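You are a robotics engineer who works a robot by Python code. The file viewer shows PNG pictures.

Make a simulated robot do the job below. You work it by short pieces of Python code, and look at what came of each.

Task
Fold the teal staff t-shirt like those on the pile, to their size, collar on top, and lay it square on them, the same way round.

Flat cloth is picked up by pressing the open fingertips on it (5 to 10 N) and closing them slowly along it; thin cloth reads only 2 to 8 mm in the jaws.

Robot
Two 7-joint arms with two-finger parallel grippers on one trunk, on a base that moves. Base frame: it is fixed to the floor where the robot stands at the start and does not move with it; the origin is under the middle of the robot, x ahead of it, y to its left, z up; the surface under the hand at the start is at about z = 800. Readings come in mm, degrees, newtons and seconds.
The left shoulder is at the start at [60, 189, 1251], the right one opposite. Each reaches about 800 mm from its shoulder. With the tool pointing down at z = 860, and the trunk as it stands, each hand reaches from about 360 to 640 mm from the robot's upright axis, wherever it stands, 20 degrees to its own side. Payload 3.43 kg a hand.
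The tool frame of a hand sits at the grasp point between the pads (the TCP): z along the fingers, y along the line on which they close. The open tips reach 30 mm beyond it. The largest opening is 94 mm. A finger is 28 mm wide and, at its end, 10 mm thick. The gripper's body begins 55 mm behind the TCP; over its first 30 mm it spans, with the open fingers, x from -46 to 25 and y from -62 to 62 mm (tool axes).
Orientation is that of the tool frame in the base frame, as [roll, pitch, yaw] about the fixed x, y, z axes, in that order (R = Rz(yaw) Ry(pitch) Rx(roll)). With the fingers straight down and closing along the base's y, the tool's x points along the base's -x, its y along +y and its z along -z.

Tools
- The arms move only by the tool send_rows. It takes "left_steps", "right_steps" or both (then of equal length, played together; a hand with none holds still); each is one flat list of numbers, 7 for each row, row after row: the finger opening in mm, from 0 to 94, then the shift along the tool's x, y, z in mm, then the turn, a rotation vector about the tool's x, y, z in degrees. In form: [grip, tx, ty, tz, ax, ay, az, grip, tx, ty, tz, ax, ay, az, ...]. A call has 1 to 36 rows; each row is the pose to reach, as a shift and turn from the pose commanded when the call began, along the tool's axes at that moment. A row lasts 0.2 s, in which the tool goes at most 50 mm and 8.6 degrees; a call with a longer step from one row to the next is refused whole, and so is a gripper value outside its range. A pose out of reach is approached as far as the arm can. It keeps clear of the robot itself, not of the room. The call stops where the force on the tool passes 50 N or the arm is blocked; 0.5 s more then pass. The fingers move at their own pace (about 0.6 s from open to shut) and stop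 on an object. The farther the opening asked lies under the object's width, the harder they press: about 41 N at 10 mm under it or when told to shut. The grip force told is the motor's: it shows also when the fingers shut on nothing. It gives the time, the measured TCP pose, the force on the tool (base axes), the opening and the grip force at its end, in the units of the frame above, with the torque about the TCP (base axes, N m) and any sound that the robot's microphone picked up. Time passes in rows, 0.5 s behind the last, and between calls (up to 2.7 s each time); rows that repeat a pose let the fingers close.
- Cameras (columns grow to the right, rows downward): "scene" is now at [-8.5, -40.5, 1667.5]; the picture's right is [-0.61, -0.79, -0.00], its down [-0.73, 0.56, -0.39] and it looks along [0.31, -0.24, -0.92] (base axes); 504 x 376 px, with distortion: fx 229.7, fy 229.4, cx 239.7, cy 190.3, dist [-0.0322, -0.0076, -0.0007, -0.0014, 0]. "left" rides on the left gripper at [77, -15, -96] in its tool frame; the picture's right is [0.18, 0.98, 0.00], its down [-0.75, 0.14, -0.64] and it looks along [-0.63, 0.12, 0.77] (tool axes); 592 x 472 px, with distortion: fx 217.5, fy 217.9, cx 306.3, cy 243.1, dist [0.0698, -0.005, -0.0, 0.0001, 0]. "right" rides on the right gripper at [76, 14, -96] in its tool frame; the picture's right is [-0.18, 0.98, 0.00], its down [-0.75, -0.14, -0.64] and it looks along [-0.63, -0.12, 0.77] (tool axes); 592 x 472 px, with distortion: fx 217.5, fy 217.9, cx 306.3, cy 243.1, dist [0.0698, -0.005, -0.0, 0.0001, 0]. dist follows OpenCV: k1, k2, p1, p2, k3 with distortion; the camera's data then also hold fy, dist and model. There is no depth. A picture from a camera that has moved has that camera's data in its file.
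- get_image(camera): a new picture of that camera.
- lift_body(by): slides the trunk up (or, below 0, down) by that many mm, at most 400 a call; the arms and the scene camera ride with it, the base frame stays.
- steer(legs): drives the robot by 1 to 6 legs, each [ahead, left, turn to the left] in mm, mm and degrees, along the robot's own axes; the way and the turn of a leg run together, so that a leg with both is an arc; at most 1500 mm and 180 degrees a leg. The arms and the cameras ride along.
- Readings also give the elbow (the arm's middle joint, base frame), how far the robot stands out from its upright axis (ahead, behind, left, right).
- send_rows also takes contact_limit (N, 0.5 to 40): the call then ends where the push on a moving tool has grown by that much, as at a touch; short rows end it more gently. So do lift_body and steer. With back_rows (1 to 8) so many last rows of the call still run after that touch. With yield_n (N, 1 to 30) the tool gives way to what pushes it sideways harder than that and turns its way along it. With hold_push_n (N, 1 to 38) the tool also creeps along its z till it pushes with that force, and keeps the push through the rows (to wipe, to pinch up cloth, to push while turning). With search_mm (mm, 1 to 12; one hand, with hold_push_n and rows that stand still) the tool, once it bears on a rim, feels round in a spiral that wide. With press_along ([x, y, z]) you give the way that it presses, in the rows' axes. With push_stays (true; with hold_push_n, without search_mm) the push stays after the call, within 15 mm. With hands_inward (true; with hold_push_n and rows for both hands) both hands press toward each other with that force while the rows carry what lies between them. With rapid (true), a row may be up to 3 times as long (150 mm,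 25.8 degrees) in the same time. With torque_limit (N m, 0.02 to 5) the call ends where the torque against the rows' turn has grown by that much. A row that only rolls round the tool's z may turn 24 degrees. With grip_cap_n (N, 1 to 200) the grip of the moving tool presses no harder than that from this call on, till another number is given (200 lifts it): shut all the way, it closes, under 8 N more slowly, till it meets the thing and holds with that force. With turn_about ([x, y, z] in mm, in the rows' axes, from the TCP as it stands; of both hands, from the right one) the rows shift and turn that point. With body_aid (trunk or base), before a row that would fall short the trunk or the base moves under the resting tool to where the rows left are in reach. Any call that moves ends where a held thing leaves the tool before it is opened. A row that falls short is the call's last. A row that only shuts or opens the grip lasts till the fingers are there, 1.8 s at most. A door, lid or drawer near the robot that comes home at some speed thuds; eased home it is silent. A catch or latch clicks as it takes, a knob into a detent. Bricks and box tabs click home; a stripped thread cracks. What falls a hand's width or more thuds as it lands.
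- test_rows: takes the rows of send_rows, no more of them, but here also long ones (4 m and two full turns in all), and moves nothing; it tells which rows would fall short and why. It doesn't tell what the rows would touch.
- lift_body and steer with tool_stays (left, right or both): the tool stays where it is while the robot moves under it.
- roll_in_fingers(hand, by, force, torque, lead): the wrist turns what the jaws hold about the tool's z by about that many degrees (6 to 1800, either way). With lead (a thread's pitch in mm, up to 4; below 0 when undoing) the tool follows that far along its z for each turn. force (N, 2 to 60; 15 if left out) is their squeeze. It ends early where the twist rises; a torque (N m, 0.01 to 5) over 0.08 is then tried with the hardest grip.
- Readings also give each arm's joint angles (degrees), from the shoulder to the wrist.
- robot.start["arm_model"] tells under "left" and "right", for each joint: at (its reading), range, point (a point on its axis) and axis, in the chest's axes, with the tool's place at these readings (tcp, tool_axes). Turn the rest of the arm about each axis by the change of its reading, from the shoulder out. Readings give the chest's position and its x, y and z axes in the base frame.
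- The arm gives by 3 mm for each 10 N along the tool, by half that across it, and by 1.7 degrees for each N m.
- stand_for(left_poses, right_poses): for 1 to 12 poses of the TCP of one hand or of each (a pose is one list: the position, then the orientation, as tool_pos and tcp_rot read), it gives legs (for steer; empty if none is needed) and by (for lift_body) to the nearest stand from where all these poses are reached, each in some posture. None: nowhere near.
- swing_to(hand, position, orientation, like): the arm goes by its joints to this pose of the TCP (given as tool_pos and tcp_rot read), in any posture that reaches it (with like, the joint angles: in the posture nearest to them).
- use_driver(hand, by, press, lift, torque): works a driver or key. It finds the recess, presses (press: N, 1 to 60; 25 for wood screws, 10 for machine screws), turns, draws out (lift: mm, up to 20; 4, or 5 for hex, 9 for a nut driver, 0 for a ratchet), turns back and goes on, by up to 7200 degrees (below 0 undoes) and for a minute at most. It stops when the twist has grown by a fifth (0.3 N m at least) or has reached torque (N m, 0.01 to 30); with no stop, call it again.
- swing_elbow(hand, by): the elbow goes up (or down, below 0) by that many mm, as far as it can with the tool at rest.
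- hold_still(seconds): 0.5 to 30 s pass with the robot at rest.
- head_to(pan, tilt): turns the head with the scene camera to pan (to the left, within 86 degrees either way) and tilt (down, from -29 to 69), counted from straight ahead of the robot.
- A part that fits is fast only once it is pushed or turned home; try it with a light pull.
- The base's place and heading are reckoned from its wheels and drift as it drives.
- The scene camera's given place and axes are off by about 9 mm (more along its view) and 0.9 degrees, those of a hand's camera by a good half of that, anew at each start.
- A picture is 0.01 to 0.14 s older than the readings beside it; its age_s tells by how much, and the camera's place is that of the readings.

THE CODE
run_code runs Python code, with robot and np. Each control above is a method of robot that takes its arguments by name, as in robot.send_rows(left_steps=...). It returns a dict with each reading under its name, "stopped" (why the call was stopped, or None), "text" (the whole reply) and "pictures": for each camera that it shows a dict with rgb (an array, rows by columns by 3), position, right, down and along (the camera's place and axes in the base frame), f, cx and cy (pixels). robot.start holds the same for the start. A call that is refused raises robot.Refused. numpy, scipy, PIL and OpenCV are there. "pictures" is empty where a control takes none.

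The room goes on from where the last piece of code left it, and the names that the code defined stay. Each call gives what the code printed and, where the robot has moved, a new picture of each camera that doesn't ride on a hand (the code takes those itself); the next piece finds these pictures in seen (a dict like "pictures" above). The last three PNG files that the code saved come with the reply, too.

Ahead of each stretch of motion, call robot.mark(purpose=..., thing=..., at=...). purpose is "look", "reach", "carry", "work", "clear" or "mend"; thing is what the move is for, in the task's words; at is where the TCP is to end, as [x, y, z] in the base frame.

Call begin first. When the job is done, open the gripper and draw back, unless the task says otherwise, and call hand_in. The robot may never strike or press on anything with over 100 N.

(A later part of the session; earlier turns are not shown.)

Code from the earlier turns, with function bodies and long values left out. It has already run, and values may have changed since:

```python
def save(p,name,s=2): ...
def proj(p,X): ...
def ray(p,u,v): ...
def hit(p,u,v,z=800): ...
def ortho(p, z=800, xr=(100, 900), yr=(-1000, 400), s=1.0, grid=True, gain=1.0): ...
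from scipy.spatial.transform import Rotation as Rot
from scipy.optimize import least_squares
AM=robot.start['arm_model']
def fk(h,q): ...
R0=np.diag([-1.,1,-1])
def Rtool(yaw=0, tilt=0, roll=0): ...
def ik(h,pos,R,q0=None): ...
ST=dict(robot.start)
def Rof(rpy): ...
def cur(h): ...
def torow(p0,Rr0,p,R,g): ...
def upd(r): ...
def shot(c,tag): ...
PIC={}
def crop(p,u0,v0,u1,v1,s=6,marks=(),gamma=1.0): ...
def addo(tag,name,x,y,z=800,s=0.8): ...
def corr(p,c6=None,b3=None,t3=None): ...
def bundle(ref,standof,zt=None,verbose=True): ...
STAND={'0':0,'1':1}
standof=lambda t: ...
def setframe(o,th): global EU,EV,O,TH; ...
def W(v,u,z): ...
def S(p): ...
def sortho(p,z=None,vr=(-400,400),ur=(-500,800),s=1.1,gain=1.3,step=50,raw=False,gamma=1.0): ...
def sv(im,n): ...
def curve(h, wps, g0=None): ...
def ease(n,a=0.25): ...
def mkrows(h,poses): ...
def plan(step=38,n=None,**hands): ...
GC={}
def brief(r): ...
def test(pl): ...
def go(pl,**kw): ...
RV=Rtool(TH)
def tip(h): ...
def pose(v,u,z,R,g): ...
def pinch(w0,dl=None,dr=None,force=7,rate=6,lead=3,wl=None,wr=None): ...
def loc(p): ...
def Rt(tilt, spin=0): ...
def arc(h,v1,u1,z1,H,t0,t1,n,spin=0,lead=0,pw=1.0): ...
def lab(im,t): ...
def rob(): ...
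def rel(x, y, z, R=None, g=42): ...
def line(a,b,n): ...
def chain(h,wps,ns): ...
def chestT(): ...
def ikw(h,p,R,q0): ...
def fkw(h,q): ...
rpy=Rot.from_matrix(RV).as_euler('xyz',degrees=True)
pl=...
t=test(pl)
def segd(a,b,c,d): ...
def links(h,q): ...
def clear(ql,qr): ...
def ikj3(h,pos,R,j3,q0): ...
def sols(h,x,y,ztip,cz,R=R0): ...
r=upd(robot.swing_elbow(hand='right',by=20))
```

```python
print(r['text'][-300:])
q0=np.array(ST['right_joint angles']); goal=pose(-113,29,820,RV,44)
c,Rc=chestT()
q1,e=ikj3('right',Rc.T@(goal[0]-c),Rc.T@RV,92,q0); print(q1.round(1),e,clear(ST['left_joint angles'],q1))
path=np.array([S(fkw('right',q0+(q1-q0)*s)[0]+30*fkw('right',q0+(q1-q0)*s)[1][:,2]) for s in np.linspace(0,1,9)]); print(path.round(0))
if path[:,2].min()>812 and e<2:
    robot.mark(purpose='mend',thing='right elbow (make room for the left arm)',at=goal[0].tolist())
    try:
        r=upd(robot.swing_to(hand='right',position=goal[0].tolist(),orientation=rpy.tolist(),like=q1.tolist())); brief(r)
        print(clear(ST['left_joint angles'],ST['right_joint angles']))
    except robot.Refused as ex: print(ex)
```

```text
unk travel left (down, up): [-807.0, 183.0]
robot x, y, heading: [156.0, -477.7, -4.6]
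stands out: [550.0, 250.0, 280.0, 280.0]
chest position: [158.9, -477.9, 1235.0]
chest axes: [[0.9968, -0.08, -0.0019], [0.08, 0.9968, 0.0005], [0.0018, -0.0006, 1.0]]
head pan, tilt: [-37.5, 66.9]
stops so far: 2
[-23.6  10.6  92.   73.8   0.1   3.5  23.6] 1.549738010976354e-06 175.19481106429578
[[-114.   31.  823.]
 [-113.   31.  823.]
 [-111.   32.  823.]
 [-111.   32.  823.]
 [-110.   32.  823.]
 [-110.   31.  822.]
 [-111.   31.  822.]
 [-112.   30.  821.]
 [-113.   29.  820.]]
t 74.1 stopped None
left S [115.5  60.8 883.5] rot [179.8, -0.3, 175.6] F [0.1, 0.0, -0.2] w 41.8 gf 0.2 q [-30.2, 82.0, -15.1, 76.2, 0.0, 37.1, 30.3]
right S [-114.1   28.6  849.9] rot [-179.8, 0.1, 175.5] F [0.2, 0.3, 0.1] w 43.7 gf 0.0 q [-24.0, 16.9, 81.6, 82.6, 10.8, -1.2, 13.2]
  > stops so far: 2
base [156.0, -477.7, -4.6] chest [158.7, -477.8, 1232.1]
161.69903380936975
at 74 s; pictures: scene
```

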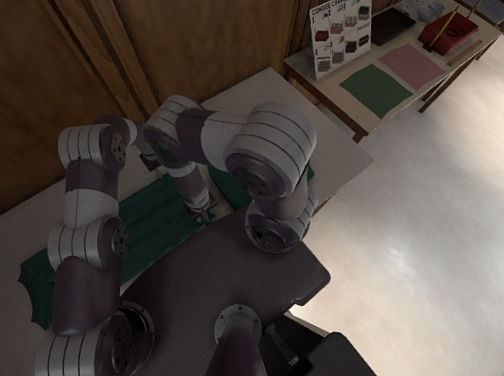

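```python
pl=plan(step=20,left=[pose(114,36,828,RV,42),pose(114,31,806,RV,42)],right=[pose(-113,29,812,RV,44),pose(-113,29,803,RV,44)])
t=test(pl); print(len(pl['left']),t)
if 'every row' in t:
    robot.mark(purpose='reach',thing='teal staff t-shirt (hem corners)',at=pl['left'][-1][0].tolist())
    r=go(pl)
    if not r['stopped']:
        r=upd(robot.send_rows(left_steps=[42,0,0,0,0,0,0]*4,right_steps=[44,0,0,0,0,0,0]*4,hold_push_n=9)); brief(r)
    STAND['21']=3
    for c in ['left','right']: shot(c,'21')
    print(tip('left'),tip('right'),clear(ST['left_joint angles'],ST['right_joint angles']))
    sv(np.hstack([crop(PIC['21_left'],150,60,460,330,2,gamma=.7),crop(PIC['21_right'],150,60,460,330,2,gamma=.7)]),'b.png')
```

```text
4 every row is in reach
t 75.3 stopped None
left S [113.6  31.2 836.4] rot [-180.0, -0.1, 175.1] F [-0.1, 0.3, 3.4] w 41.8 gf 0.0 q [-33.0, 92.0, -14.8, 63.3, 0.1, 39.5, 32.7]
right S [-112.7   29.   833. ] rot [179.9, -0.4, 174.9] F [0.0, -0.2, 2.3] w 43.7 gf 0.0 q [-23.6, 17.5, 87.9, 73.8, 11.4, 1.0, 12.6]
  > left joints allow a turn about the tool's z of: [200.0, -140.0]
  > right joints allow a turn about the tool's z of: [310.0, -360.0]
  > stops so far: 2
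base [156.0, -477.7, -4.6] chest [158.2, -477.8, 1232.4]
t 76.4 stopped None
left S [114.   31.  835.3] rot [-179.8, 0.0, 175.1] F [-1.4, 1.3, 8.9] w 41.7 gf 0.1 q [-33.0, 92.4, -14.8, 62.7, 0.2, 39.6, 32.5]
right S [-112.8   29.1  832. ] rot [180.0, -0.2, 175.0] F [1.4, -1.4, 8.3] w 43.8 gf 0.1 q [-23.6, 18.5, 87.1, 74.1, 11.1, 0.5, 12.9]
  > left joints allow a turn about the tool's z of: [200.0, -140.0]
  > right joints allow a turn about the tool's z of: [310.0, -360.0]
  > stops so far: 2
base [156.0, -477.7, -4.6] chest [157.1, -477.5, 1232.8]
[114.02026077  30.94375283 805.30018277] [-112.89847817   29.06001284  802.00018277] 144.467804343137
at 76 s; pictures: scene, b.png
```

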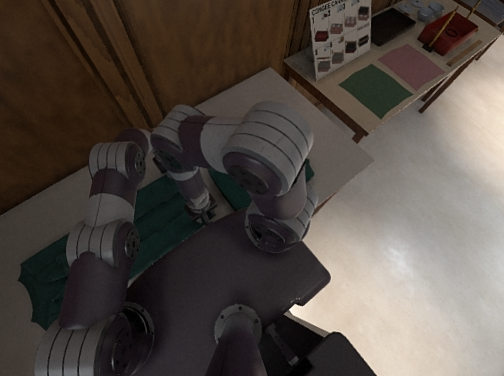

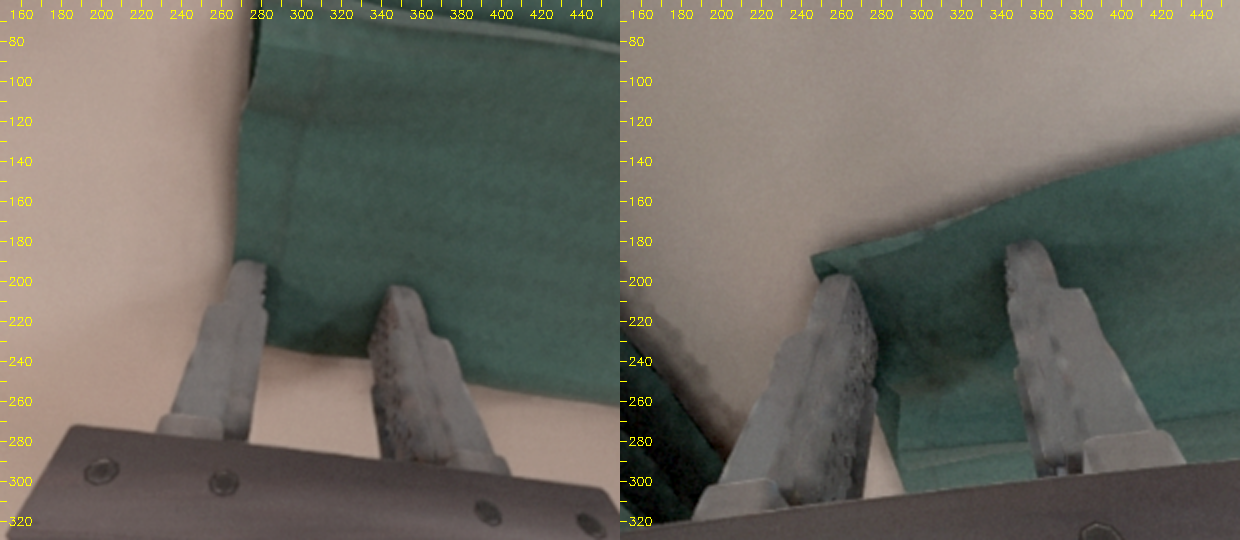

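```python
robot.mark(purpose='work',thing='teal staff t-shirt (pinch the hem)',at=W(114,46,835).tolist())
pinch(44,(0,15),(0,16),force=9,rate=4,lead=1,wl=42,wr=44)
STAND['22']=3
for c in ['left','right']: shot(c,'22')
print(tip('left'),tip('right'),clear(ST['left_joint angles'],ST['right_joint angles']))
sv(np.hstack([crop(PIC['22_left'],150,60,460,330,2,gamma=.7),crop(PIC['22_right'],150,60,460,330,2,gamma=.7)]),'b.png')
```

```text
t 79.0 stopped None
left S [113.7  44.7 836.6] rot [-179.9, 0.1, 175.1] F [-1.3, -2.0, 9.7] w 7.3 gf 36.3 q [-31.7, 90.2, -13.9, 66.3, 0.1, 37.1, 31.3]
right S [-113.6   44.   831.2] rot [179.8, 0.0, 175.1] F [-0.3, -2.4, 9.1] w 4.2 gf 6.0 q [-27.1, 19.5, 86.0, 73.7, 12.0, 0.7, 15.4]
  > left joints allow a turn about the tool's z of: [200.0, -140.0]
  > right joints allow a turn about the tool's z of: [300.0, -360.0]
  > stops so far: 2
base [156.0, -477.8, -4.6] chest [157.0, -478.3, 1232.6]
[113.74381822  44.61551267 806.60009139] [-113.63698238   44.14588092  801.20018277] 143.7895685867725
at 79 s; pictures: scene, b.png
```

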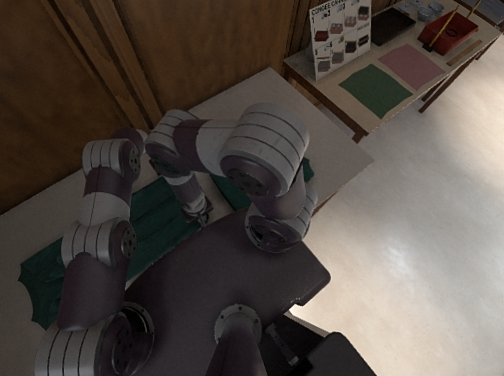

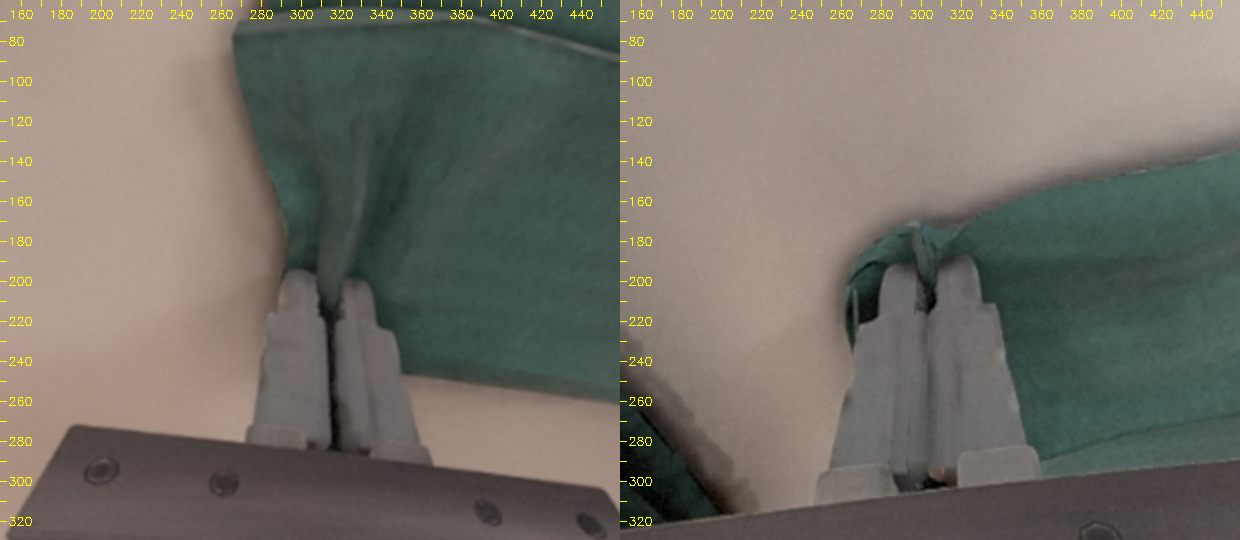

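```python
pl=plan(step=28,left=[pose(114,56,850,RV,0),pose(114,100,895,RV,0),pose(114,185,915,RV,0)],right=[pose(-114,55,846,RV,0),pose(-115,99,891,RV,0),pose(-116,184,911,RV,0)])
t=test(pl); print(len(pl['left']),t)
if 'every row' in t:
    robot.mark(purpose='work',thing='teal staff t-shirt (fold the hem up to the shoulders)',at=W(114,620,860).tolist())
    r=go(pl)
    STAND['23']=3
    for c in ['scene','left','right']: shot(c,'23')
    print(tip('left'),tip('right'),clear(ST['left_joint angles'],ST['right_joint angles']))
    sv(np.hstack([PIC['23_left']['rgb'],PIC['23_right']['rgb']]),'b.png')
    sv(crop(PIC['23_scene'],0,80,320,350,4,gamma=.55),'c.png')
```

```text
9 left hand would fall short: row 7 (row 7: the arm would meet the other arm; short by 19.0 mm and 0.0 degrees; another posture of the arm reaches the last pose; with body_aid the robot looks for a place from which the rows are in reach)
at 79 s; pictures: scene
```

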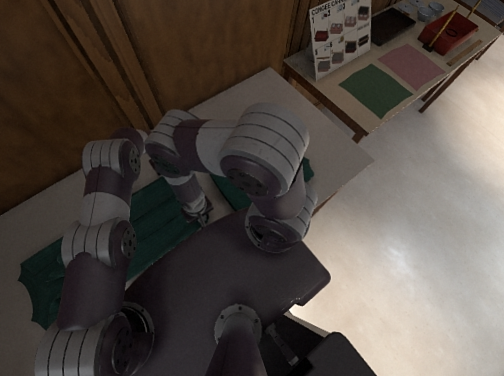

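```python
for ue,n in((170,14),(140,12),(110,10)):
    pl=plan(n=n,left=[pose(114,56,850,RV,0),pose(114,45+(ue-45)*.45,895,RV,0),pose(114,ue,915,RV,0)],right=[pose(-114,55,846,RV,0),pose(-115,44+(ue-45)*.45,891,RV,0),pose(-116,ue-1,911,RV,0)])
    t=test(pl); print(ue,t)
    if 'every row' in t: break
if 'every row' in t:
    robot.mark(purpose='work',thing='teal staff t-shirt (fold the hem up to the shoulders)',at=W(114,620,860).tolist())
    r=go(pl)
    STAND['23']=3
    for c in ['scene','left','right']: shot(c,'23')
    print(tip('left'),tip('right'),clear(ST['left_joint angles'],ST['right_joint angles']))
    sv(np.hstack([PIC['23_left']['rgb'],PIC['23_right']['rgb']]),'b.png')
    sv(crop(PIC['23_scene'],0,80,320,350,4,gamma=.55),'c.png')
```

```text
170 left hand would fall short: row 11 (row 11: the arm would meet the other arm; short by 9.0 mm and 0.0 degrees; another posture of the arm reaches the last pose; with body_aid the robot looks for a place from which the rows are in reach)
140 every row is in reach
t 82.0 stopped None
left S [113.6 142.  940.9] rot [-179.9, -0.1, 175.2] F [-0.2, -2.1, 0.2] w 6.5 gf 33.3 q [-21.7, 66.5, -10.6, 92.1, 0.2, 32.0, 21.3]
right S [-114.4  140.5  939.5] rot [-179.9, -0.1, 175.1] F [0.4, 0.0, -0.8] w 2.3 gf 40.5 q [-44.4, 4.9, 72.8, 84.6, 0.0, 17.7, 44.7]
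  > left joints allow a turn about the tool's z of: [190.0, -150.0]
  > right joints allow a turn about the tool's z of: [120.0, -210.0]
  > stops so far: 2
base [156.0, -477.7, -4.6] chest [158.6, -477.2, 1234.3]
[113.57931816 141.94501468 910.90009139] [-114.48063115  140.45475958  909.50009139] 150.1322155717478
at 83 s; pictures: scene, b.png, c.png
```

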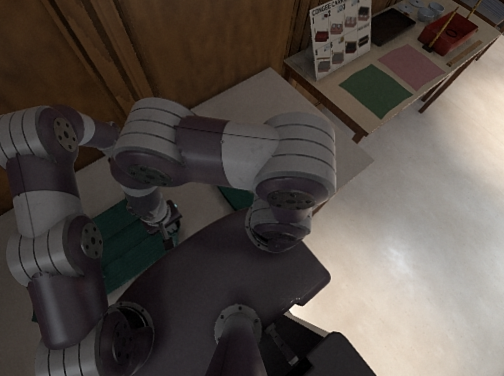

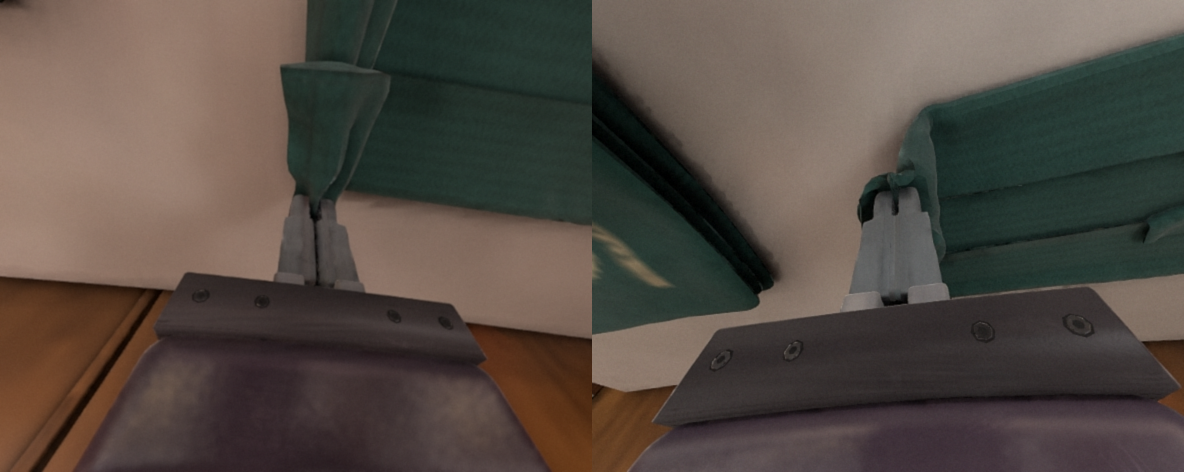

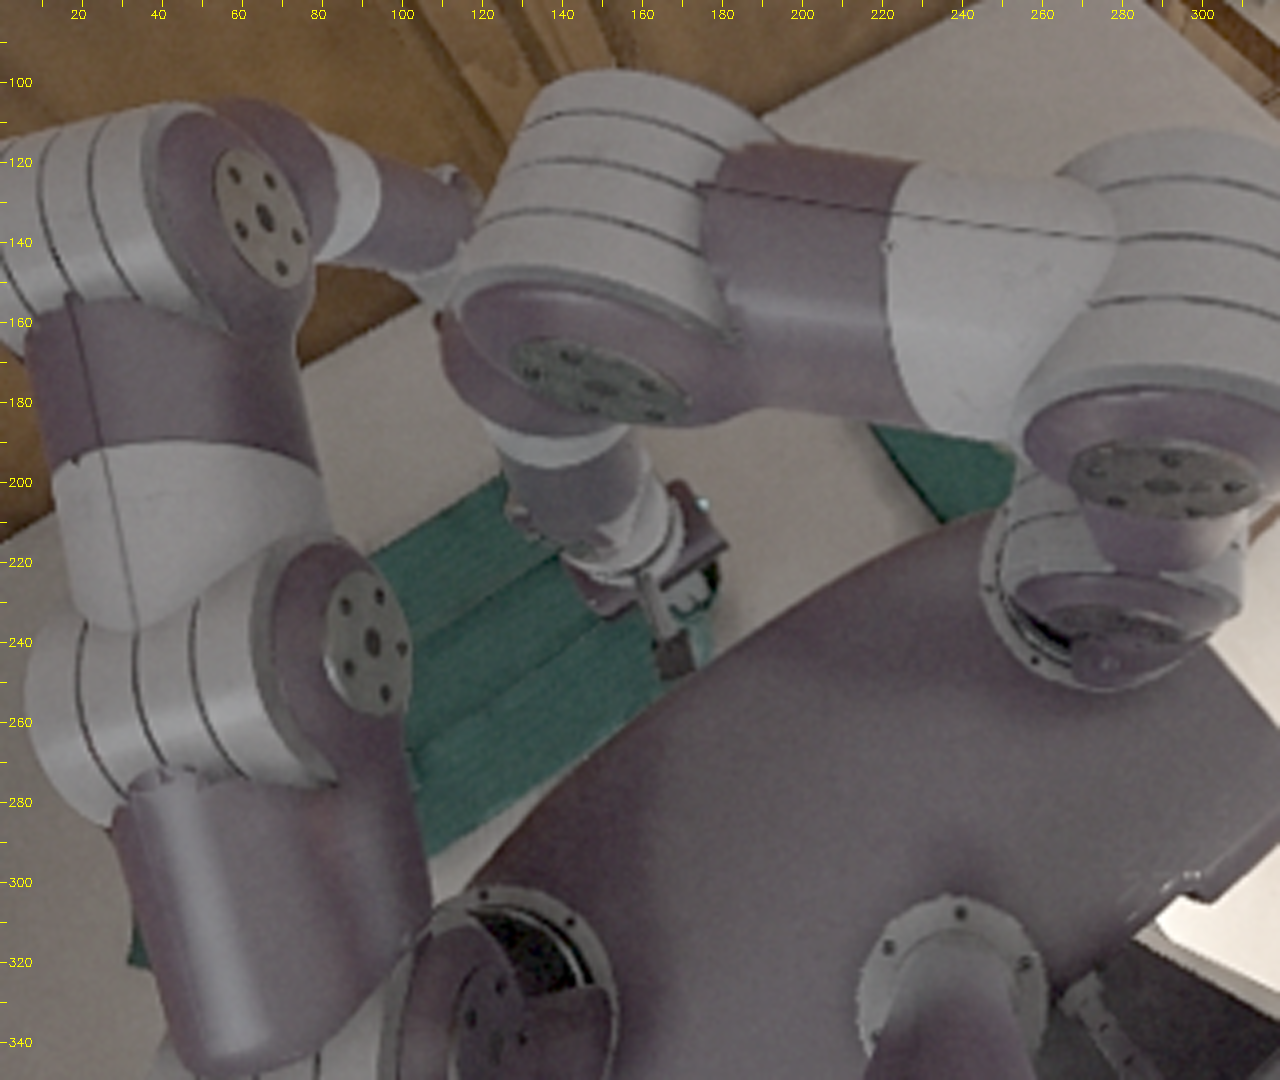

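```python
def down(du,z=832,n=12):
    out={}
    for h in('left','right'):
        v,u,z0=tip(h); zz=z-(0 if h=='left' else 3)
        out[h]=[pose(v,u+du*(0.5*s+0.5*np.sin(s*np.pi/2)),z0+(zz-z0)*(0.4*s+0.6*s*s),RV,0) for s in ease(n)]
    return out
for du in(60,90,120,160,200):
    print(du,test(down(du,n=12 if du<130 else 18)))
```

```text
60 every row is in reach
90 every row is in reach
120 every row is in reach
160 every row is in reach
200 every row is in reach
at 88 s; pictures: scene
```

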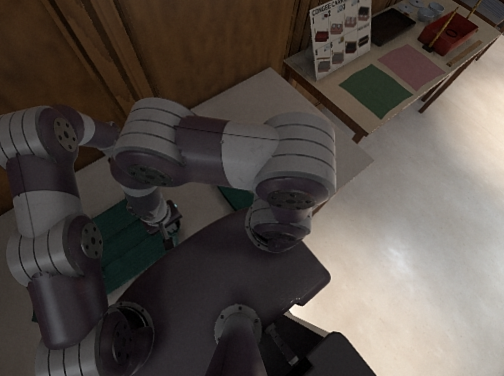

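```python
r=upd(robot.steer(legs=[[0,355,0]])); brief(r); print(rob(),tip('left'),tip('right'))
STAND['24']=4
for c in ['scene','left','right']: shot(c,'24')
sv(np.hstack([PIC['24_left']['rgb'],PIC['24_right']['rgb']]),'b.png')
sv(sortho(PIC['24_scene'],z=802,vr=(-250,250),ur=(-150,800),gain=2.2,s=1.3),'c.png')
sv(np.hstack([sortho(PIC['24_left'],z=803,vr=(-200,200),ur=(250,750),s=1.5,step=25),sortho(PIC['24_right'],z=802,vr=(-200,200),ur=(250,750),s=1.5,step=25)]),'a.png')
```

```text
t 90.3 stopped None
left S [114. 494. 941.] rot [179.9, -0.2, 174.7] F [-0.5, -0.1, -0.6] w 5.9 gf 31.2 q [-21.7, 66.5, -10.6, 92.1, 0.0, 32.0, 21.4]
right S [-113.8  494.   938.5] rot [-180.0, -0.2, 174.6] F [0.3, -0.5, 0.0] w 2.3 gf 40.8 q [-44.3, 5.1, 72.8, 84.5, 0.0, 17.6, 44.7]
  > stops so far: 2
base [187.5, -120.0, -4.8] chest [188.0, -123.3, 1234.3]
[-382.45878828  483.5901625     0.        ] [113.87707478 494.08871187 911.00022846] [-113.90058944  493.97450554  908.50018277]
at 91 s; pictures: scene, b.png, c.png, a.png
```

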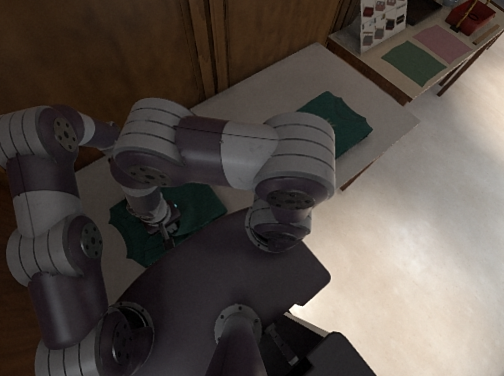

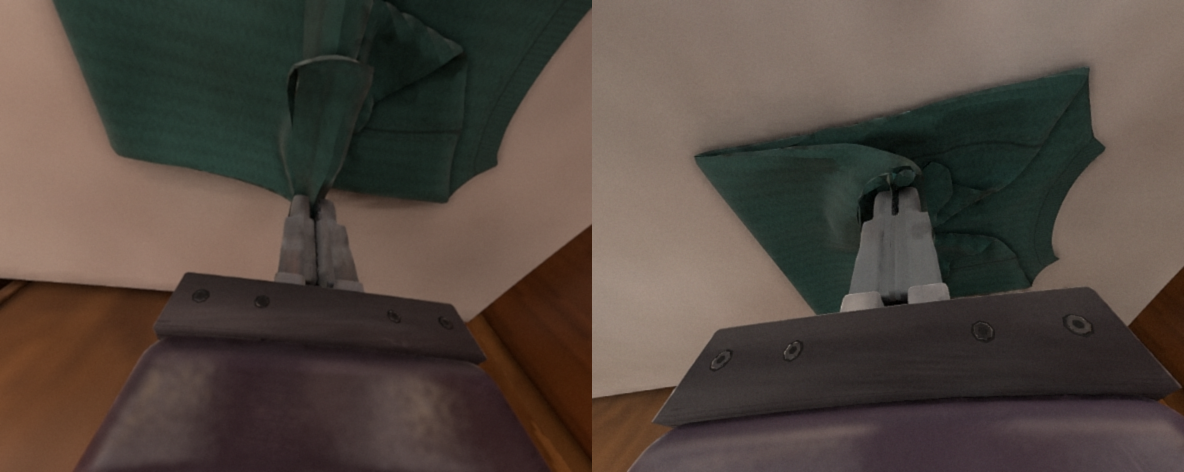

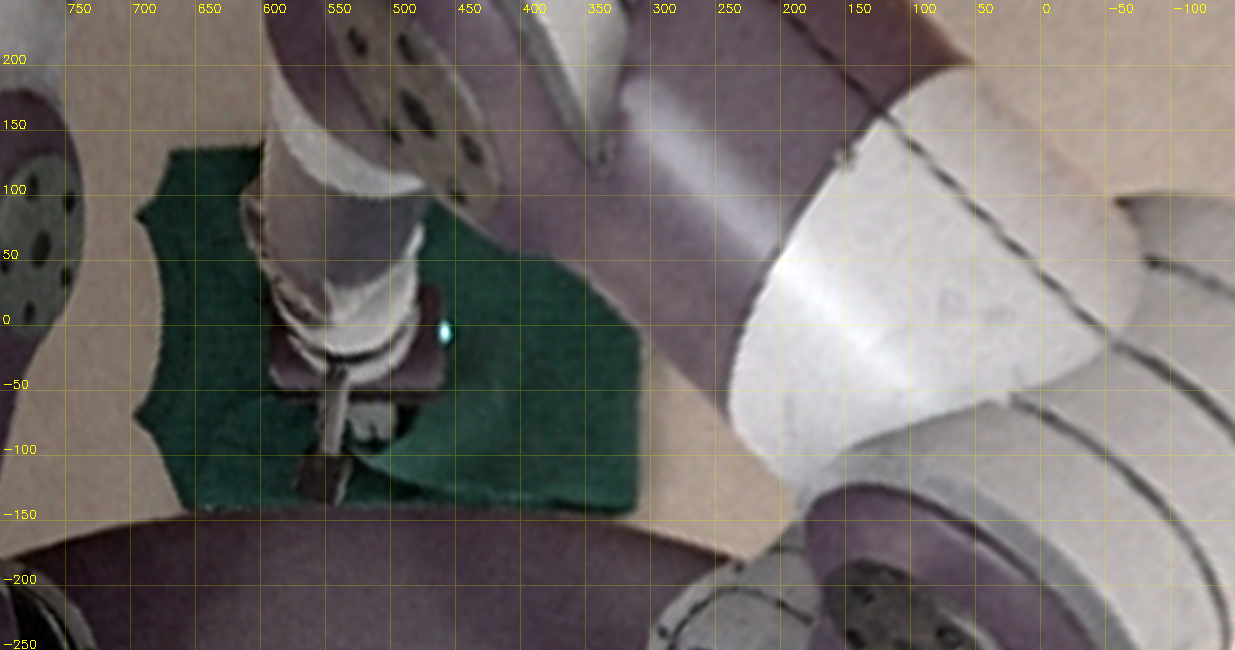

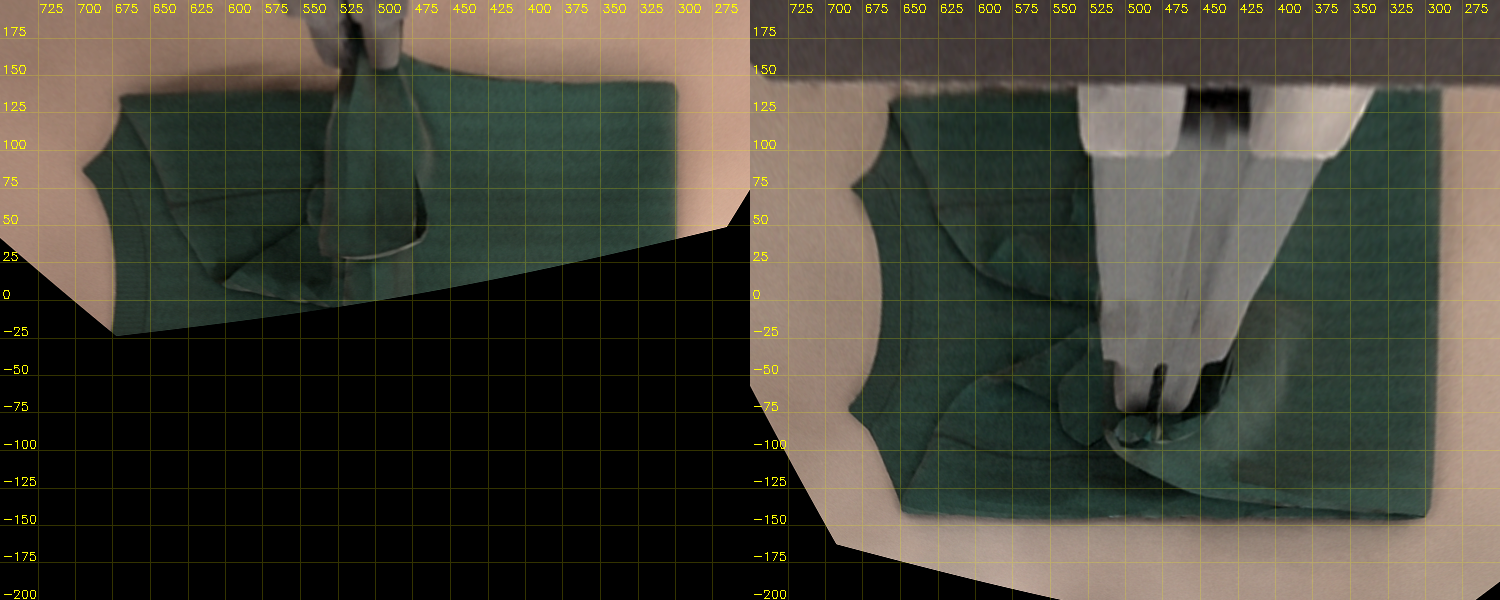

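```python
pl=down(108,z=828,n=12); t=test(pl); print(t)
if 'every row' in t:
    r=go(pl); print(tip('left'),tip('right'),clear(ST['left_joint angles'],ST['right_joint angles']))
    STAND['25']=4
    for c in ['scene','left','right']: shot(c,'25')
    sv(np.hstack([PIC['25_left']['rgb'],PIC['25_right']['rgb']]),'b.png')
    sv(sortho(PIC['25_scene'],z=802,vr=(-250,250),ur=(-150,800),gain=2.2,s=1.3),'c.png')
    sv(np.hstack([sortho(PIC['25_left'],z=804,vr=(-200,200),ur=(250,750),s=1.5,step=25),sortho(PIC['25_right'],z=802,vr=(-200,200),ur=(250,750),s=1.5,step=25)]),'a.png')
```

```text
every row is in reach
t 93.5 stopped None
left S [113.8 604.3 858.1] rot [-179.9, 0.3, 175.3] F [-0.7, -0.4, 1.6] w 6.0 gf 31.4 q [-8.5, 73.4, -5.0, 91.4, 0.2, 19.9, 8.6]
right S [-113.6  604.   854.9] rot [-179.9, -0.1, 175.2] F [0.6, -1.0, 0.3] w 2.3 gf 41.2 q [-56.3, 36.4, 63.7, 58.7, -0.2, 21.3, 56.3]
  > left joints allow a turn about the tool's z of: [180.0, -160.0]
  > right joints allow a turn about the tool's z of: [110.0, -220.0]
  > stops so far: 2
base [187.6, -120.0, -4.8] chest [188.6, -120.6, 1234.3]
[113.907222   604.24266823 828.10045692] [-113.65600245  603.91469882  824.90009139] 129.5893827711833
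at 94 s; pictures: scene, b.png, c.png, a.png
```

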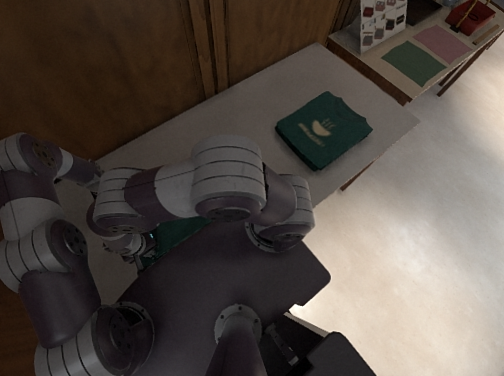

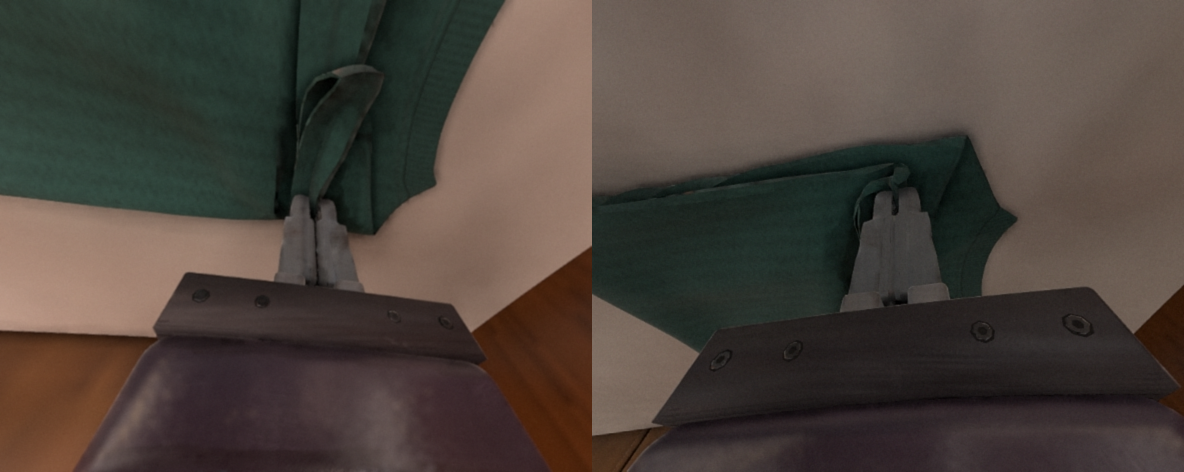

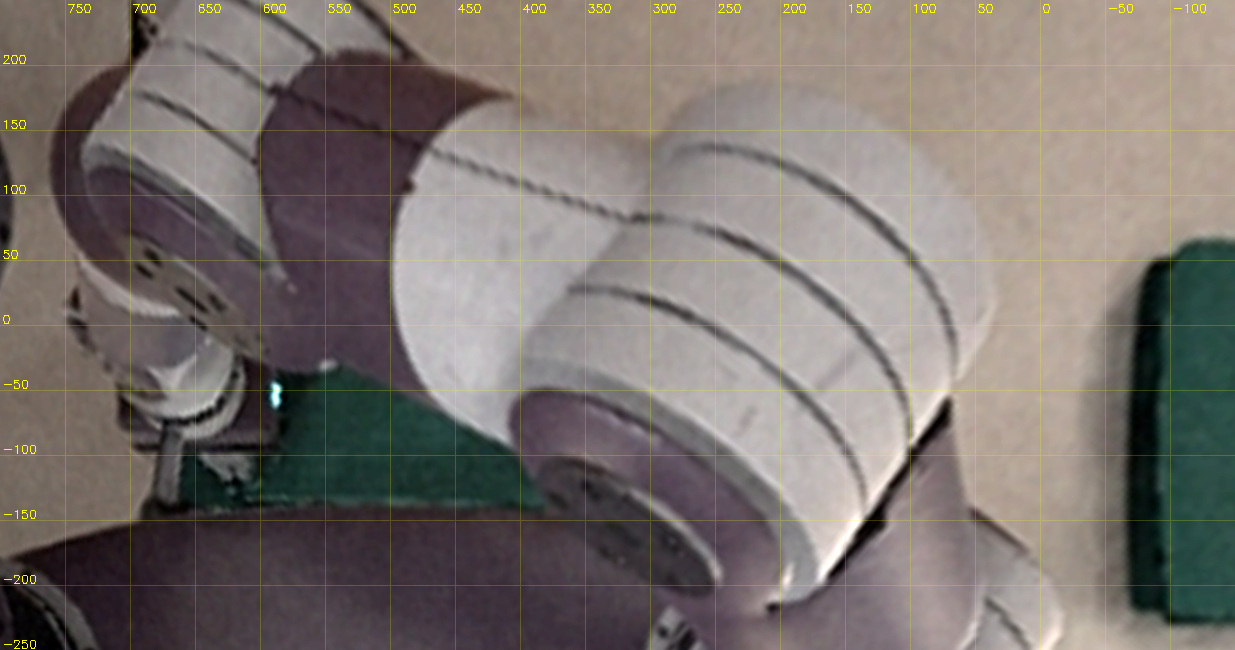

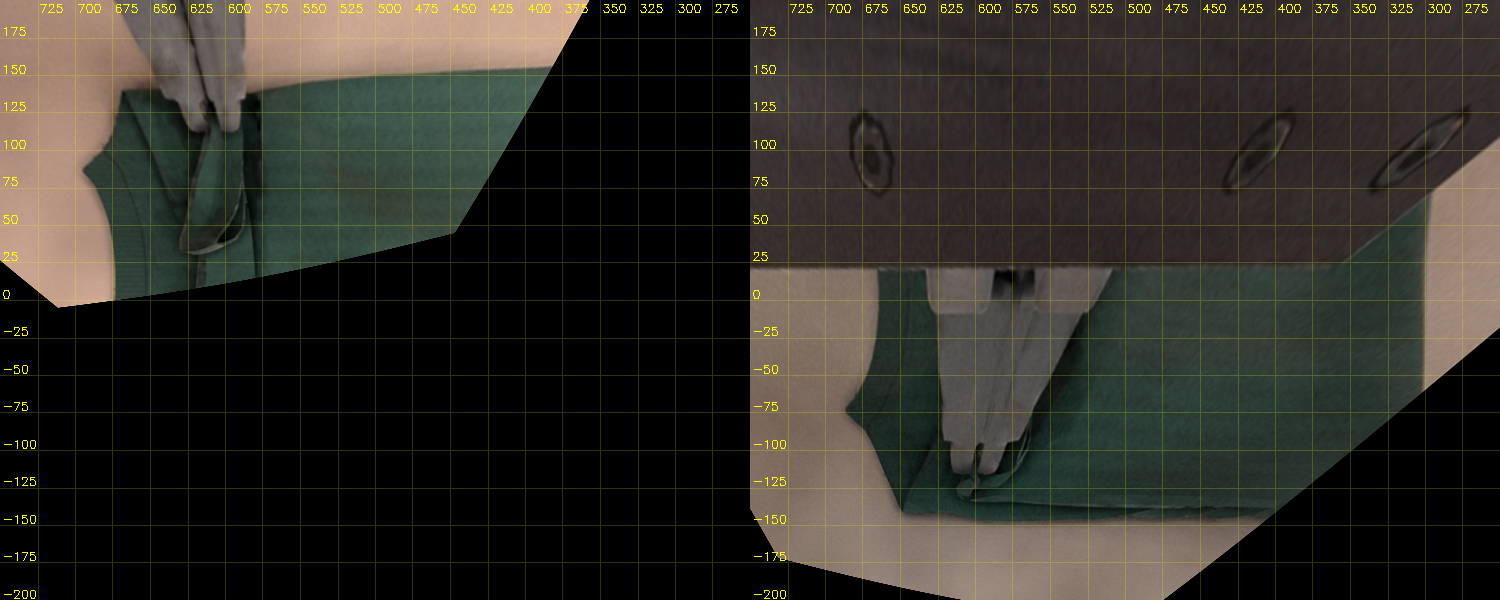

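```python
def rel_rows(sweep):
    out={}
    for h in('left','right'):
        v,u,z=tip(h)
        seq=[(6,-1,0),(12,-3,0),(14,-3,20),(20,-3,34),(20+sweep*.35,-3,36),(20+sweep*.7,-1,36),(20+sweep*.95,8,38),(20+sweep,24,42),(16+sweep,44,46),(10+sweep,60,50)]
        out[h]=[pose(v,u+a,z+b,RV,g) for a,b,g in seq]
    return out
for sw in(40,28,15):
    pl=rel_rows(sw); t=test(pl); print(sw,t)
    if 'every row' in t: break
if 'every row' in t:
    robot.mark(purpose='clear',thing='teal staff t-shirt (let go of the hem)',at=pl['left'][-1][0].tolist())
    r=go(pl); print(tip('left'),tip('right'),clear(ST['left_joint angles'],ST['right_joint angles']))
    STAND['26']=4
    for c in ['scene','left','right']: shot(c,'26')
    sv(np.hstack([PIC['26_left']['rgb'],PIC['26_right']['rgb']]),'b.png')
    sv(np.hstack([sortho(PIC['26_left'],z=808,vr=(-200,200),ur=(250,750),s=1.5,step=25),sortho(PIC['26_right'],z=806,vr=(-200,200),ur=(250,750),s=1.5,step=25)]),'a.png')
```

```text
40 every row is in reach
t 95.5 stopped stopped in row 6 (left hand): the arm was blocked (arm near the other arm); the commanded pose is now the measured one
left S [114.4 621.7 854.2] rot [-179.6, -0.2, 175.3] F [0.0, 0.6, 0.0] w 37.0 gf 0.1 q [-6.0, 73.7, -4.5, 90.7, 1.1, 20.1, 5.4]
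right S [-114.   621.6  852.4] rot [179.9, 0.1, 175.2] F [-0.2, 0.4, -0.3] w 34.3 gf 0.0 q [-57.9, 39.4, 61.4, 56.1, -0.3, 22.8, 58.0]
  > left joints allow a turn about the tool's z of: [170.0, -160.0]
  > right joints allow a turn about the tool's z of: [110.0, -200.0]
  > stops so far: 3
  > stopped in row 6 (left hand): the arm was blocked (arm near the other arm); the commanded pose is now the measured one
base [187.6, -120.0, -4.8] chest [188.6, -121.0, 1234.2]
[114.30576908 621.49984231 824.20091384] [-113.91239397  621.64996897  822.40009139] 128.11993033384329
at 96 s; pictures: scene, b.png, a.png
```

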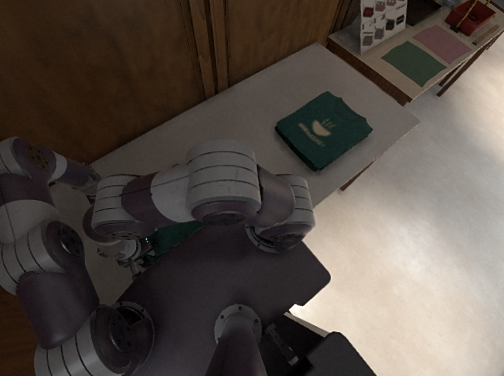

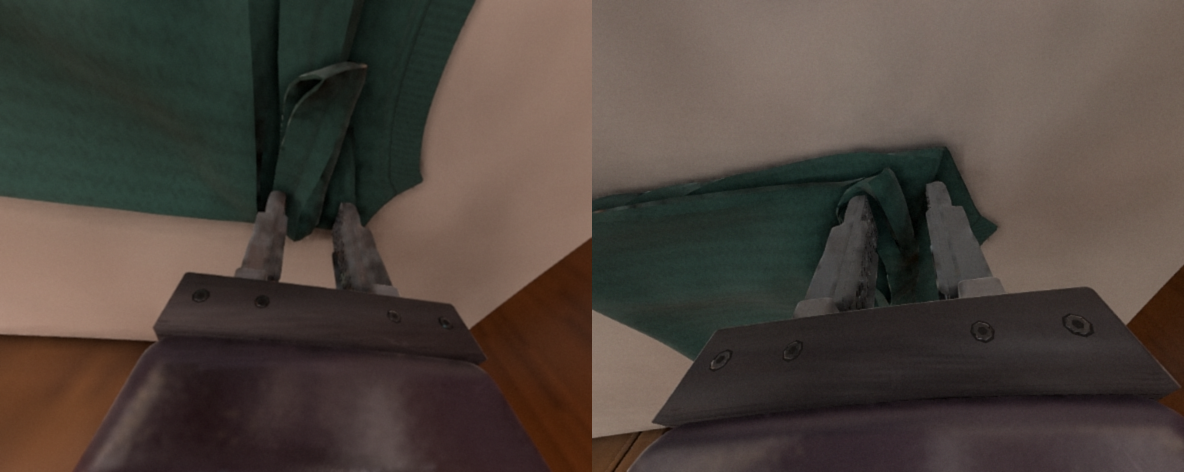

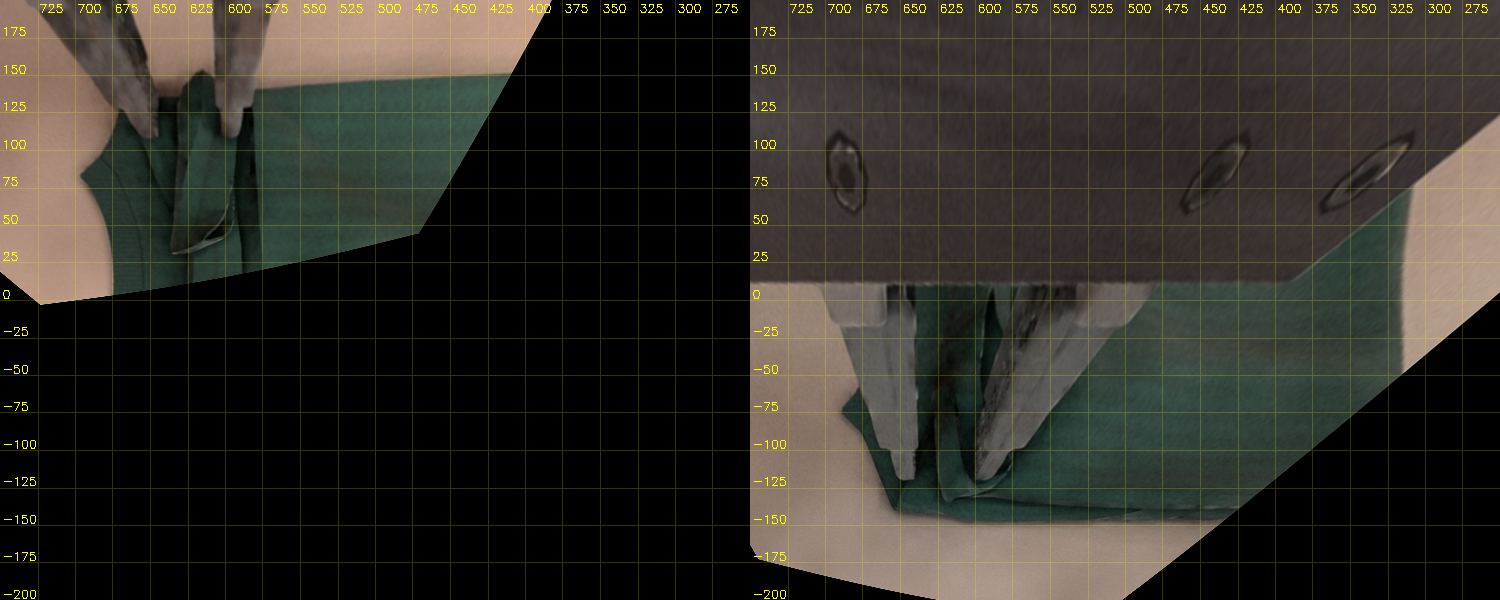

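```python
GC['left']=37.;GC['right']=35.
pl=plan(n=12,left=[pose(114,620,850,RV,40),pose(114,590,882,RV,44),pose(114,480,890,RV,48)],right=[pose(-114,619,848,RV,38),pose(-114,586,880,RV,44),pose(-114,478,887,RV,48)])
t=test(pl); print(t)
if 'every row' in t:
    robot.mark(purpose='clear',thing='teal staff t-shirt (hands off the hem)',at=pl['left'][-1][0].tolist())
    r=go(pl); print(tip('left'),tip('right'),clear(ST['left_joint angles'],ST['right_joint angles']))
    STAND['27']=4
    for c in ['scene','left','right']: shot(c,'27')
    sv(np.hstack([PIC['27_left']['rgb'],PIC['27_right']['rgb']]),'b.png')
    sv(np.hstack([sortho(PIC['27_left'],z=806,vr=(-200,200),ur=(250,750),s=1.5,step=25),sortho(PIC['27_right'],z=804,vr=(-200,200),ur=(250,750),s=1.5,step=25)]),'a.png')
    sv(np.hstack([sortho(PIC['26_scene'],z=840,vr=(-280,90),ur=(-470,-20),s=1.6,gain=2.2),sortho(PIC['27_scene'],z=804,vr=(-185,185),ur=(280,730),s=1.6,gain=2.2)]),'c.png')
```

```text
every row is in reach
t 98.7 stopped None
left S [113.9 479.2 919.9] rot [179.9, 0.1, 175.4] F [0.0, 0.1, -0.4] w 47.0 gf 0.1 q [-23.5, 68.2, -6.6, 86.8, -0.3, 31.5, 24.2]
right S [-114.3  477.4  916.8] rot [179.9, 0.0, 175.3] F [-0.4, 0.2, -0.3] w 47.3 gf 0.0 q [-41.8, 8.6, 73.3, 85.7, 0.1, 12.3, 41.3]
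  > left joints allow a turn about the tool's z of: [190.0, -150.0]
  > right joints allow a turn about the tool's z of: [130.0, -210.0]
  > stops so far: 3
base [187.6, -120.0, -4.8] chest [188.8, -121.6, 1234.0]
[113.96353556 479.23102586 889.90009139] [-114.32306136  477.425011    886.80004569] 150.7296167088823
at 99 s; pictures: scene, b.png, a.png, c.png
```

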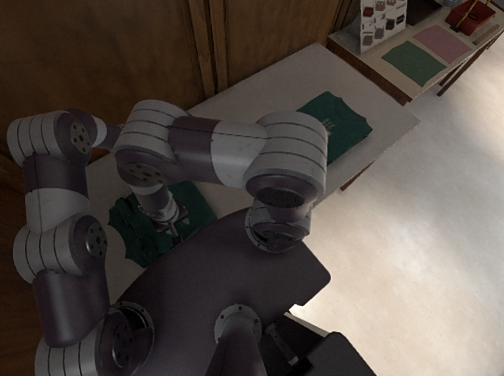

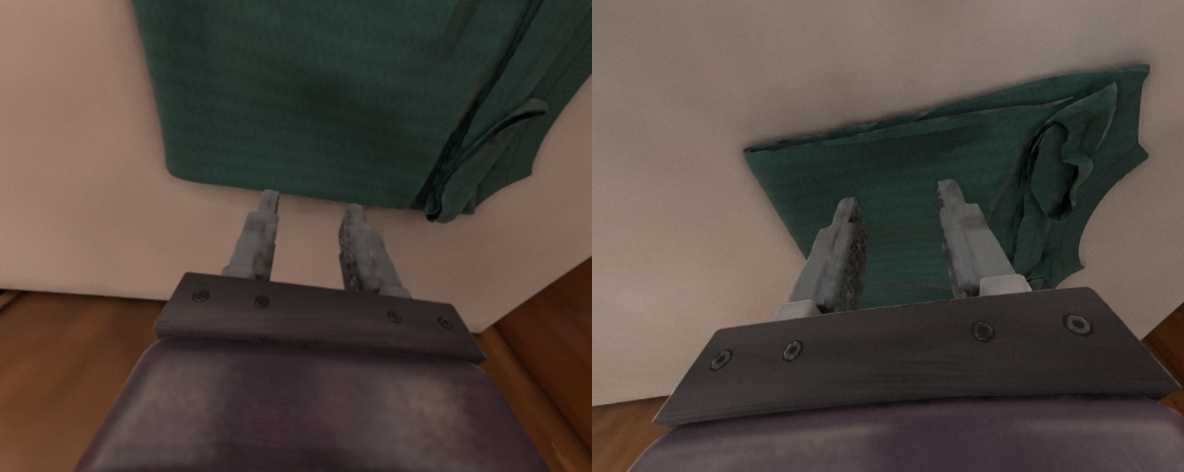

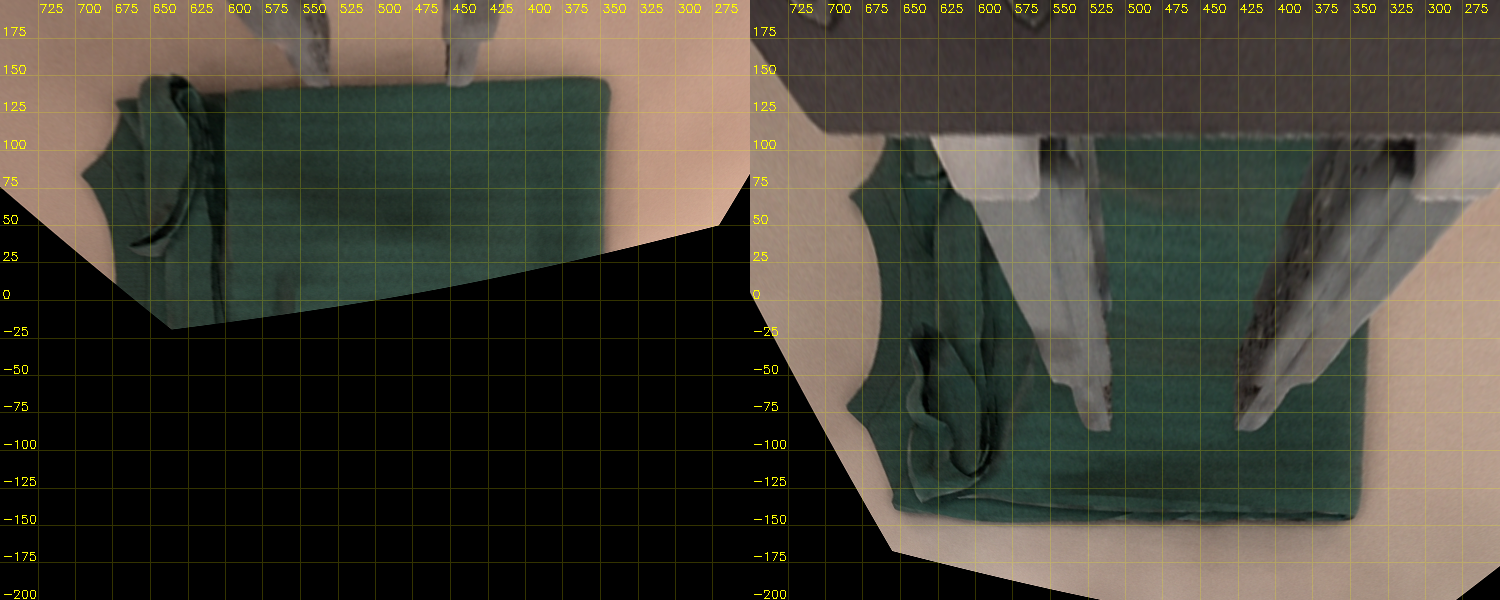

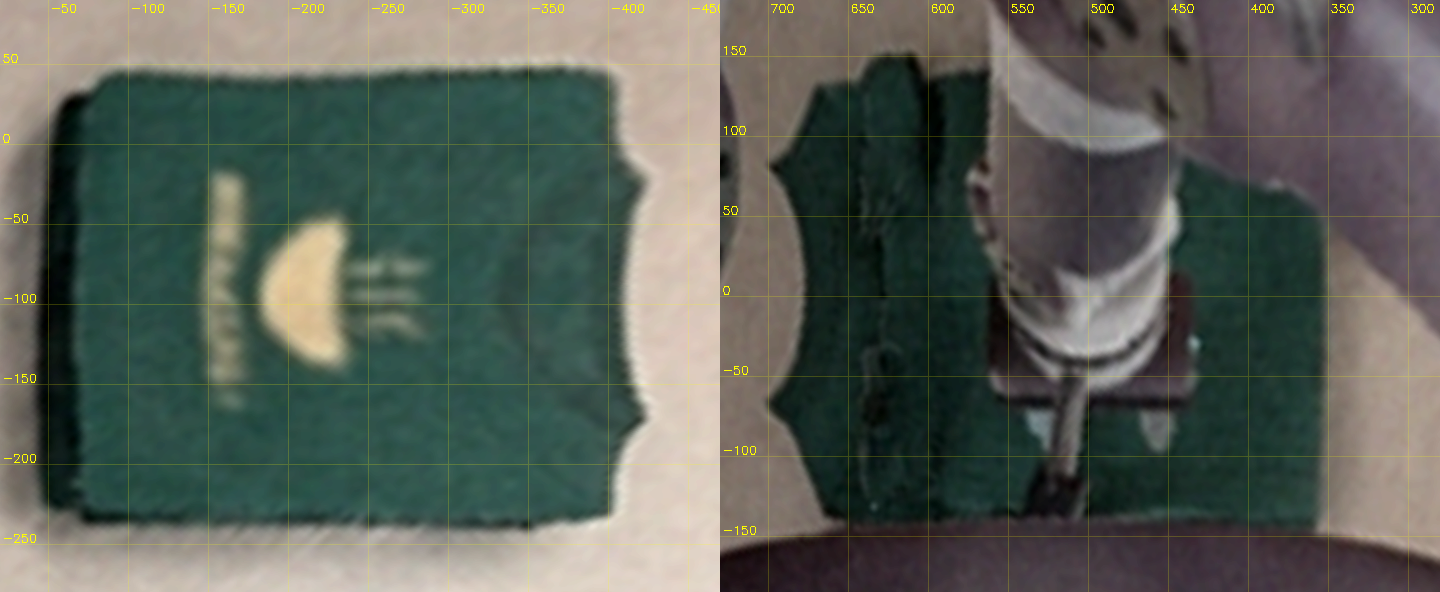

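```python
robot.mark(purpose='reach',thing='teal staff t-shirt (corners of the folded end)',at=W(112,361,836).tolist())
r=upd(robot.steer(legs=[[0,-138,0]])); print(r['stopped'],rob(),tip('left'),tip('right'))
STAND['28']=5
for c in ['scene','left','right']: shot(c,'28')
sv(np.hstack([PIC['28_left']['rgb'],PIC['28_right']['rgb']]),'b.png')
sv(np.hstack([sortho(PIC['28_left'],z=808,vr=(-25,200),ur=(250,480),s=3,step=25),sortho(PIC['28_right'],z=804,vr=(-200,25),ur=(250,480),s=3,step=25)]),'a.png')
```

```text
None [-382.06857696  343.64182298    0.        ] [113.83048435 339.59261139 889.80022846] [-114.7135865   337.26347149  887.00018277]
at 100 s; pictures: scene, b.png, a.png
```

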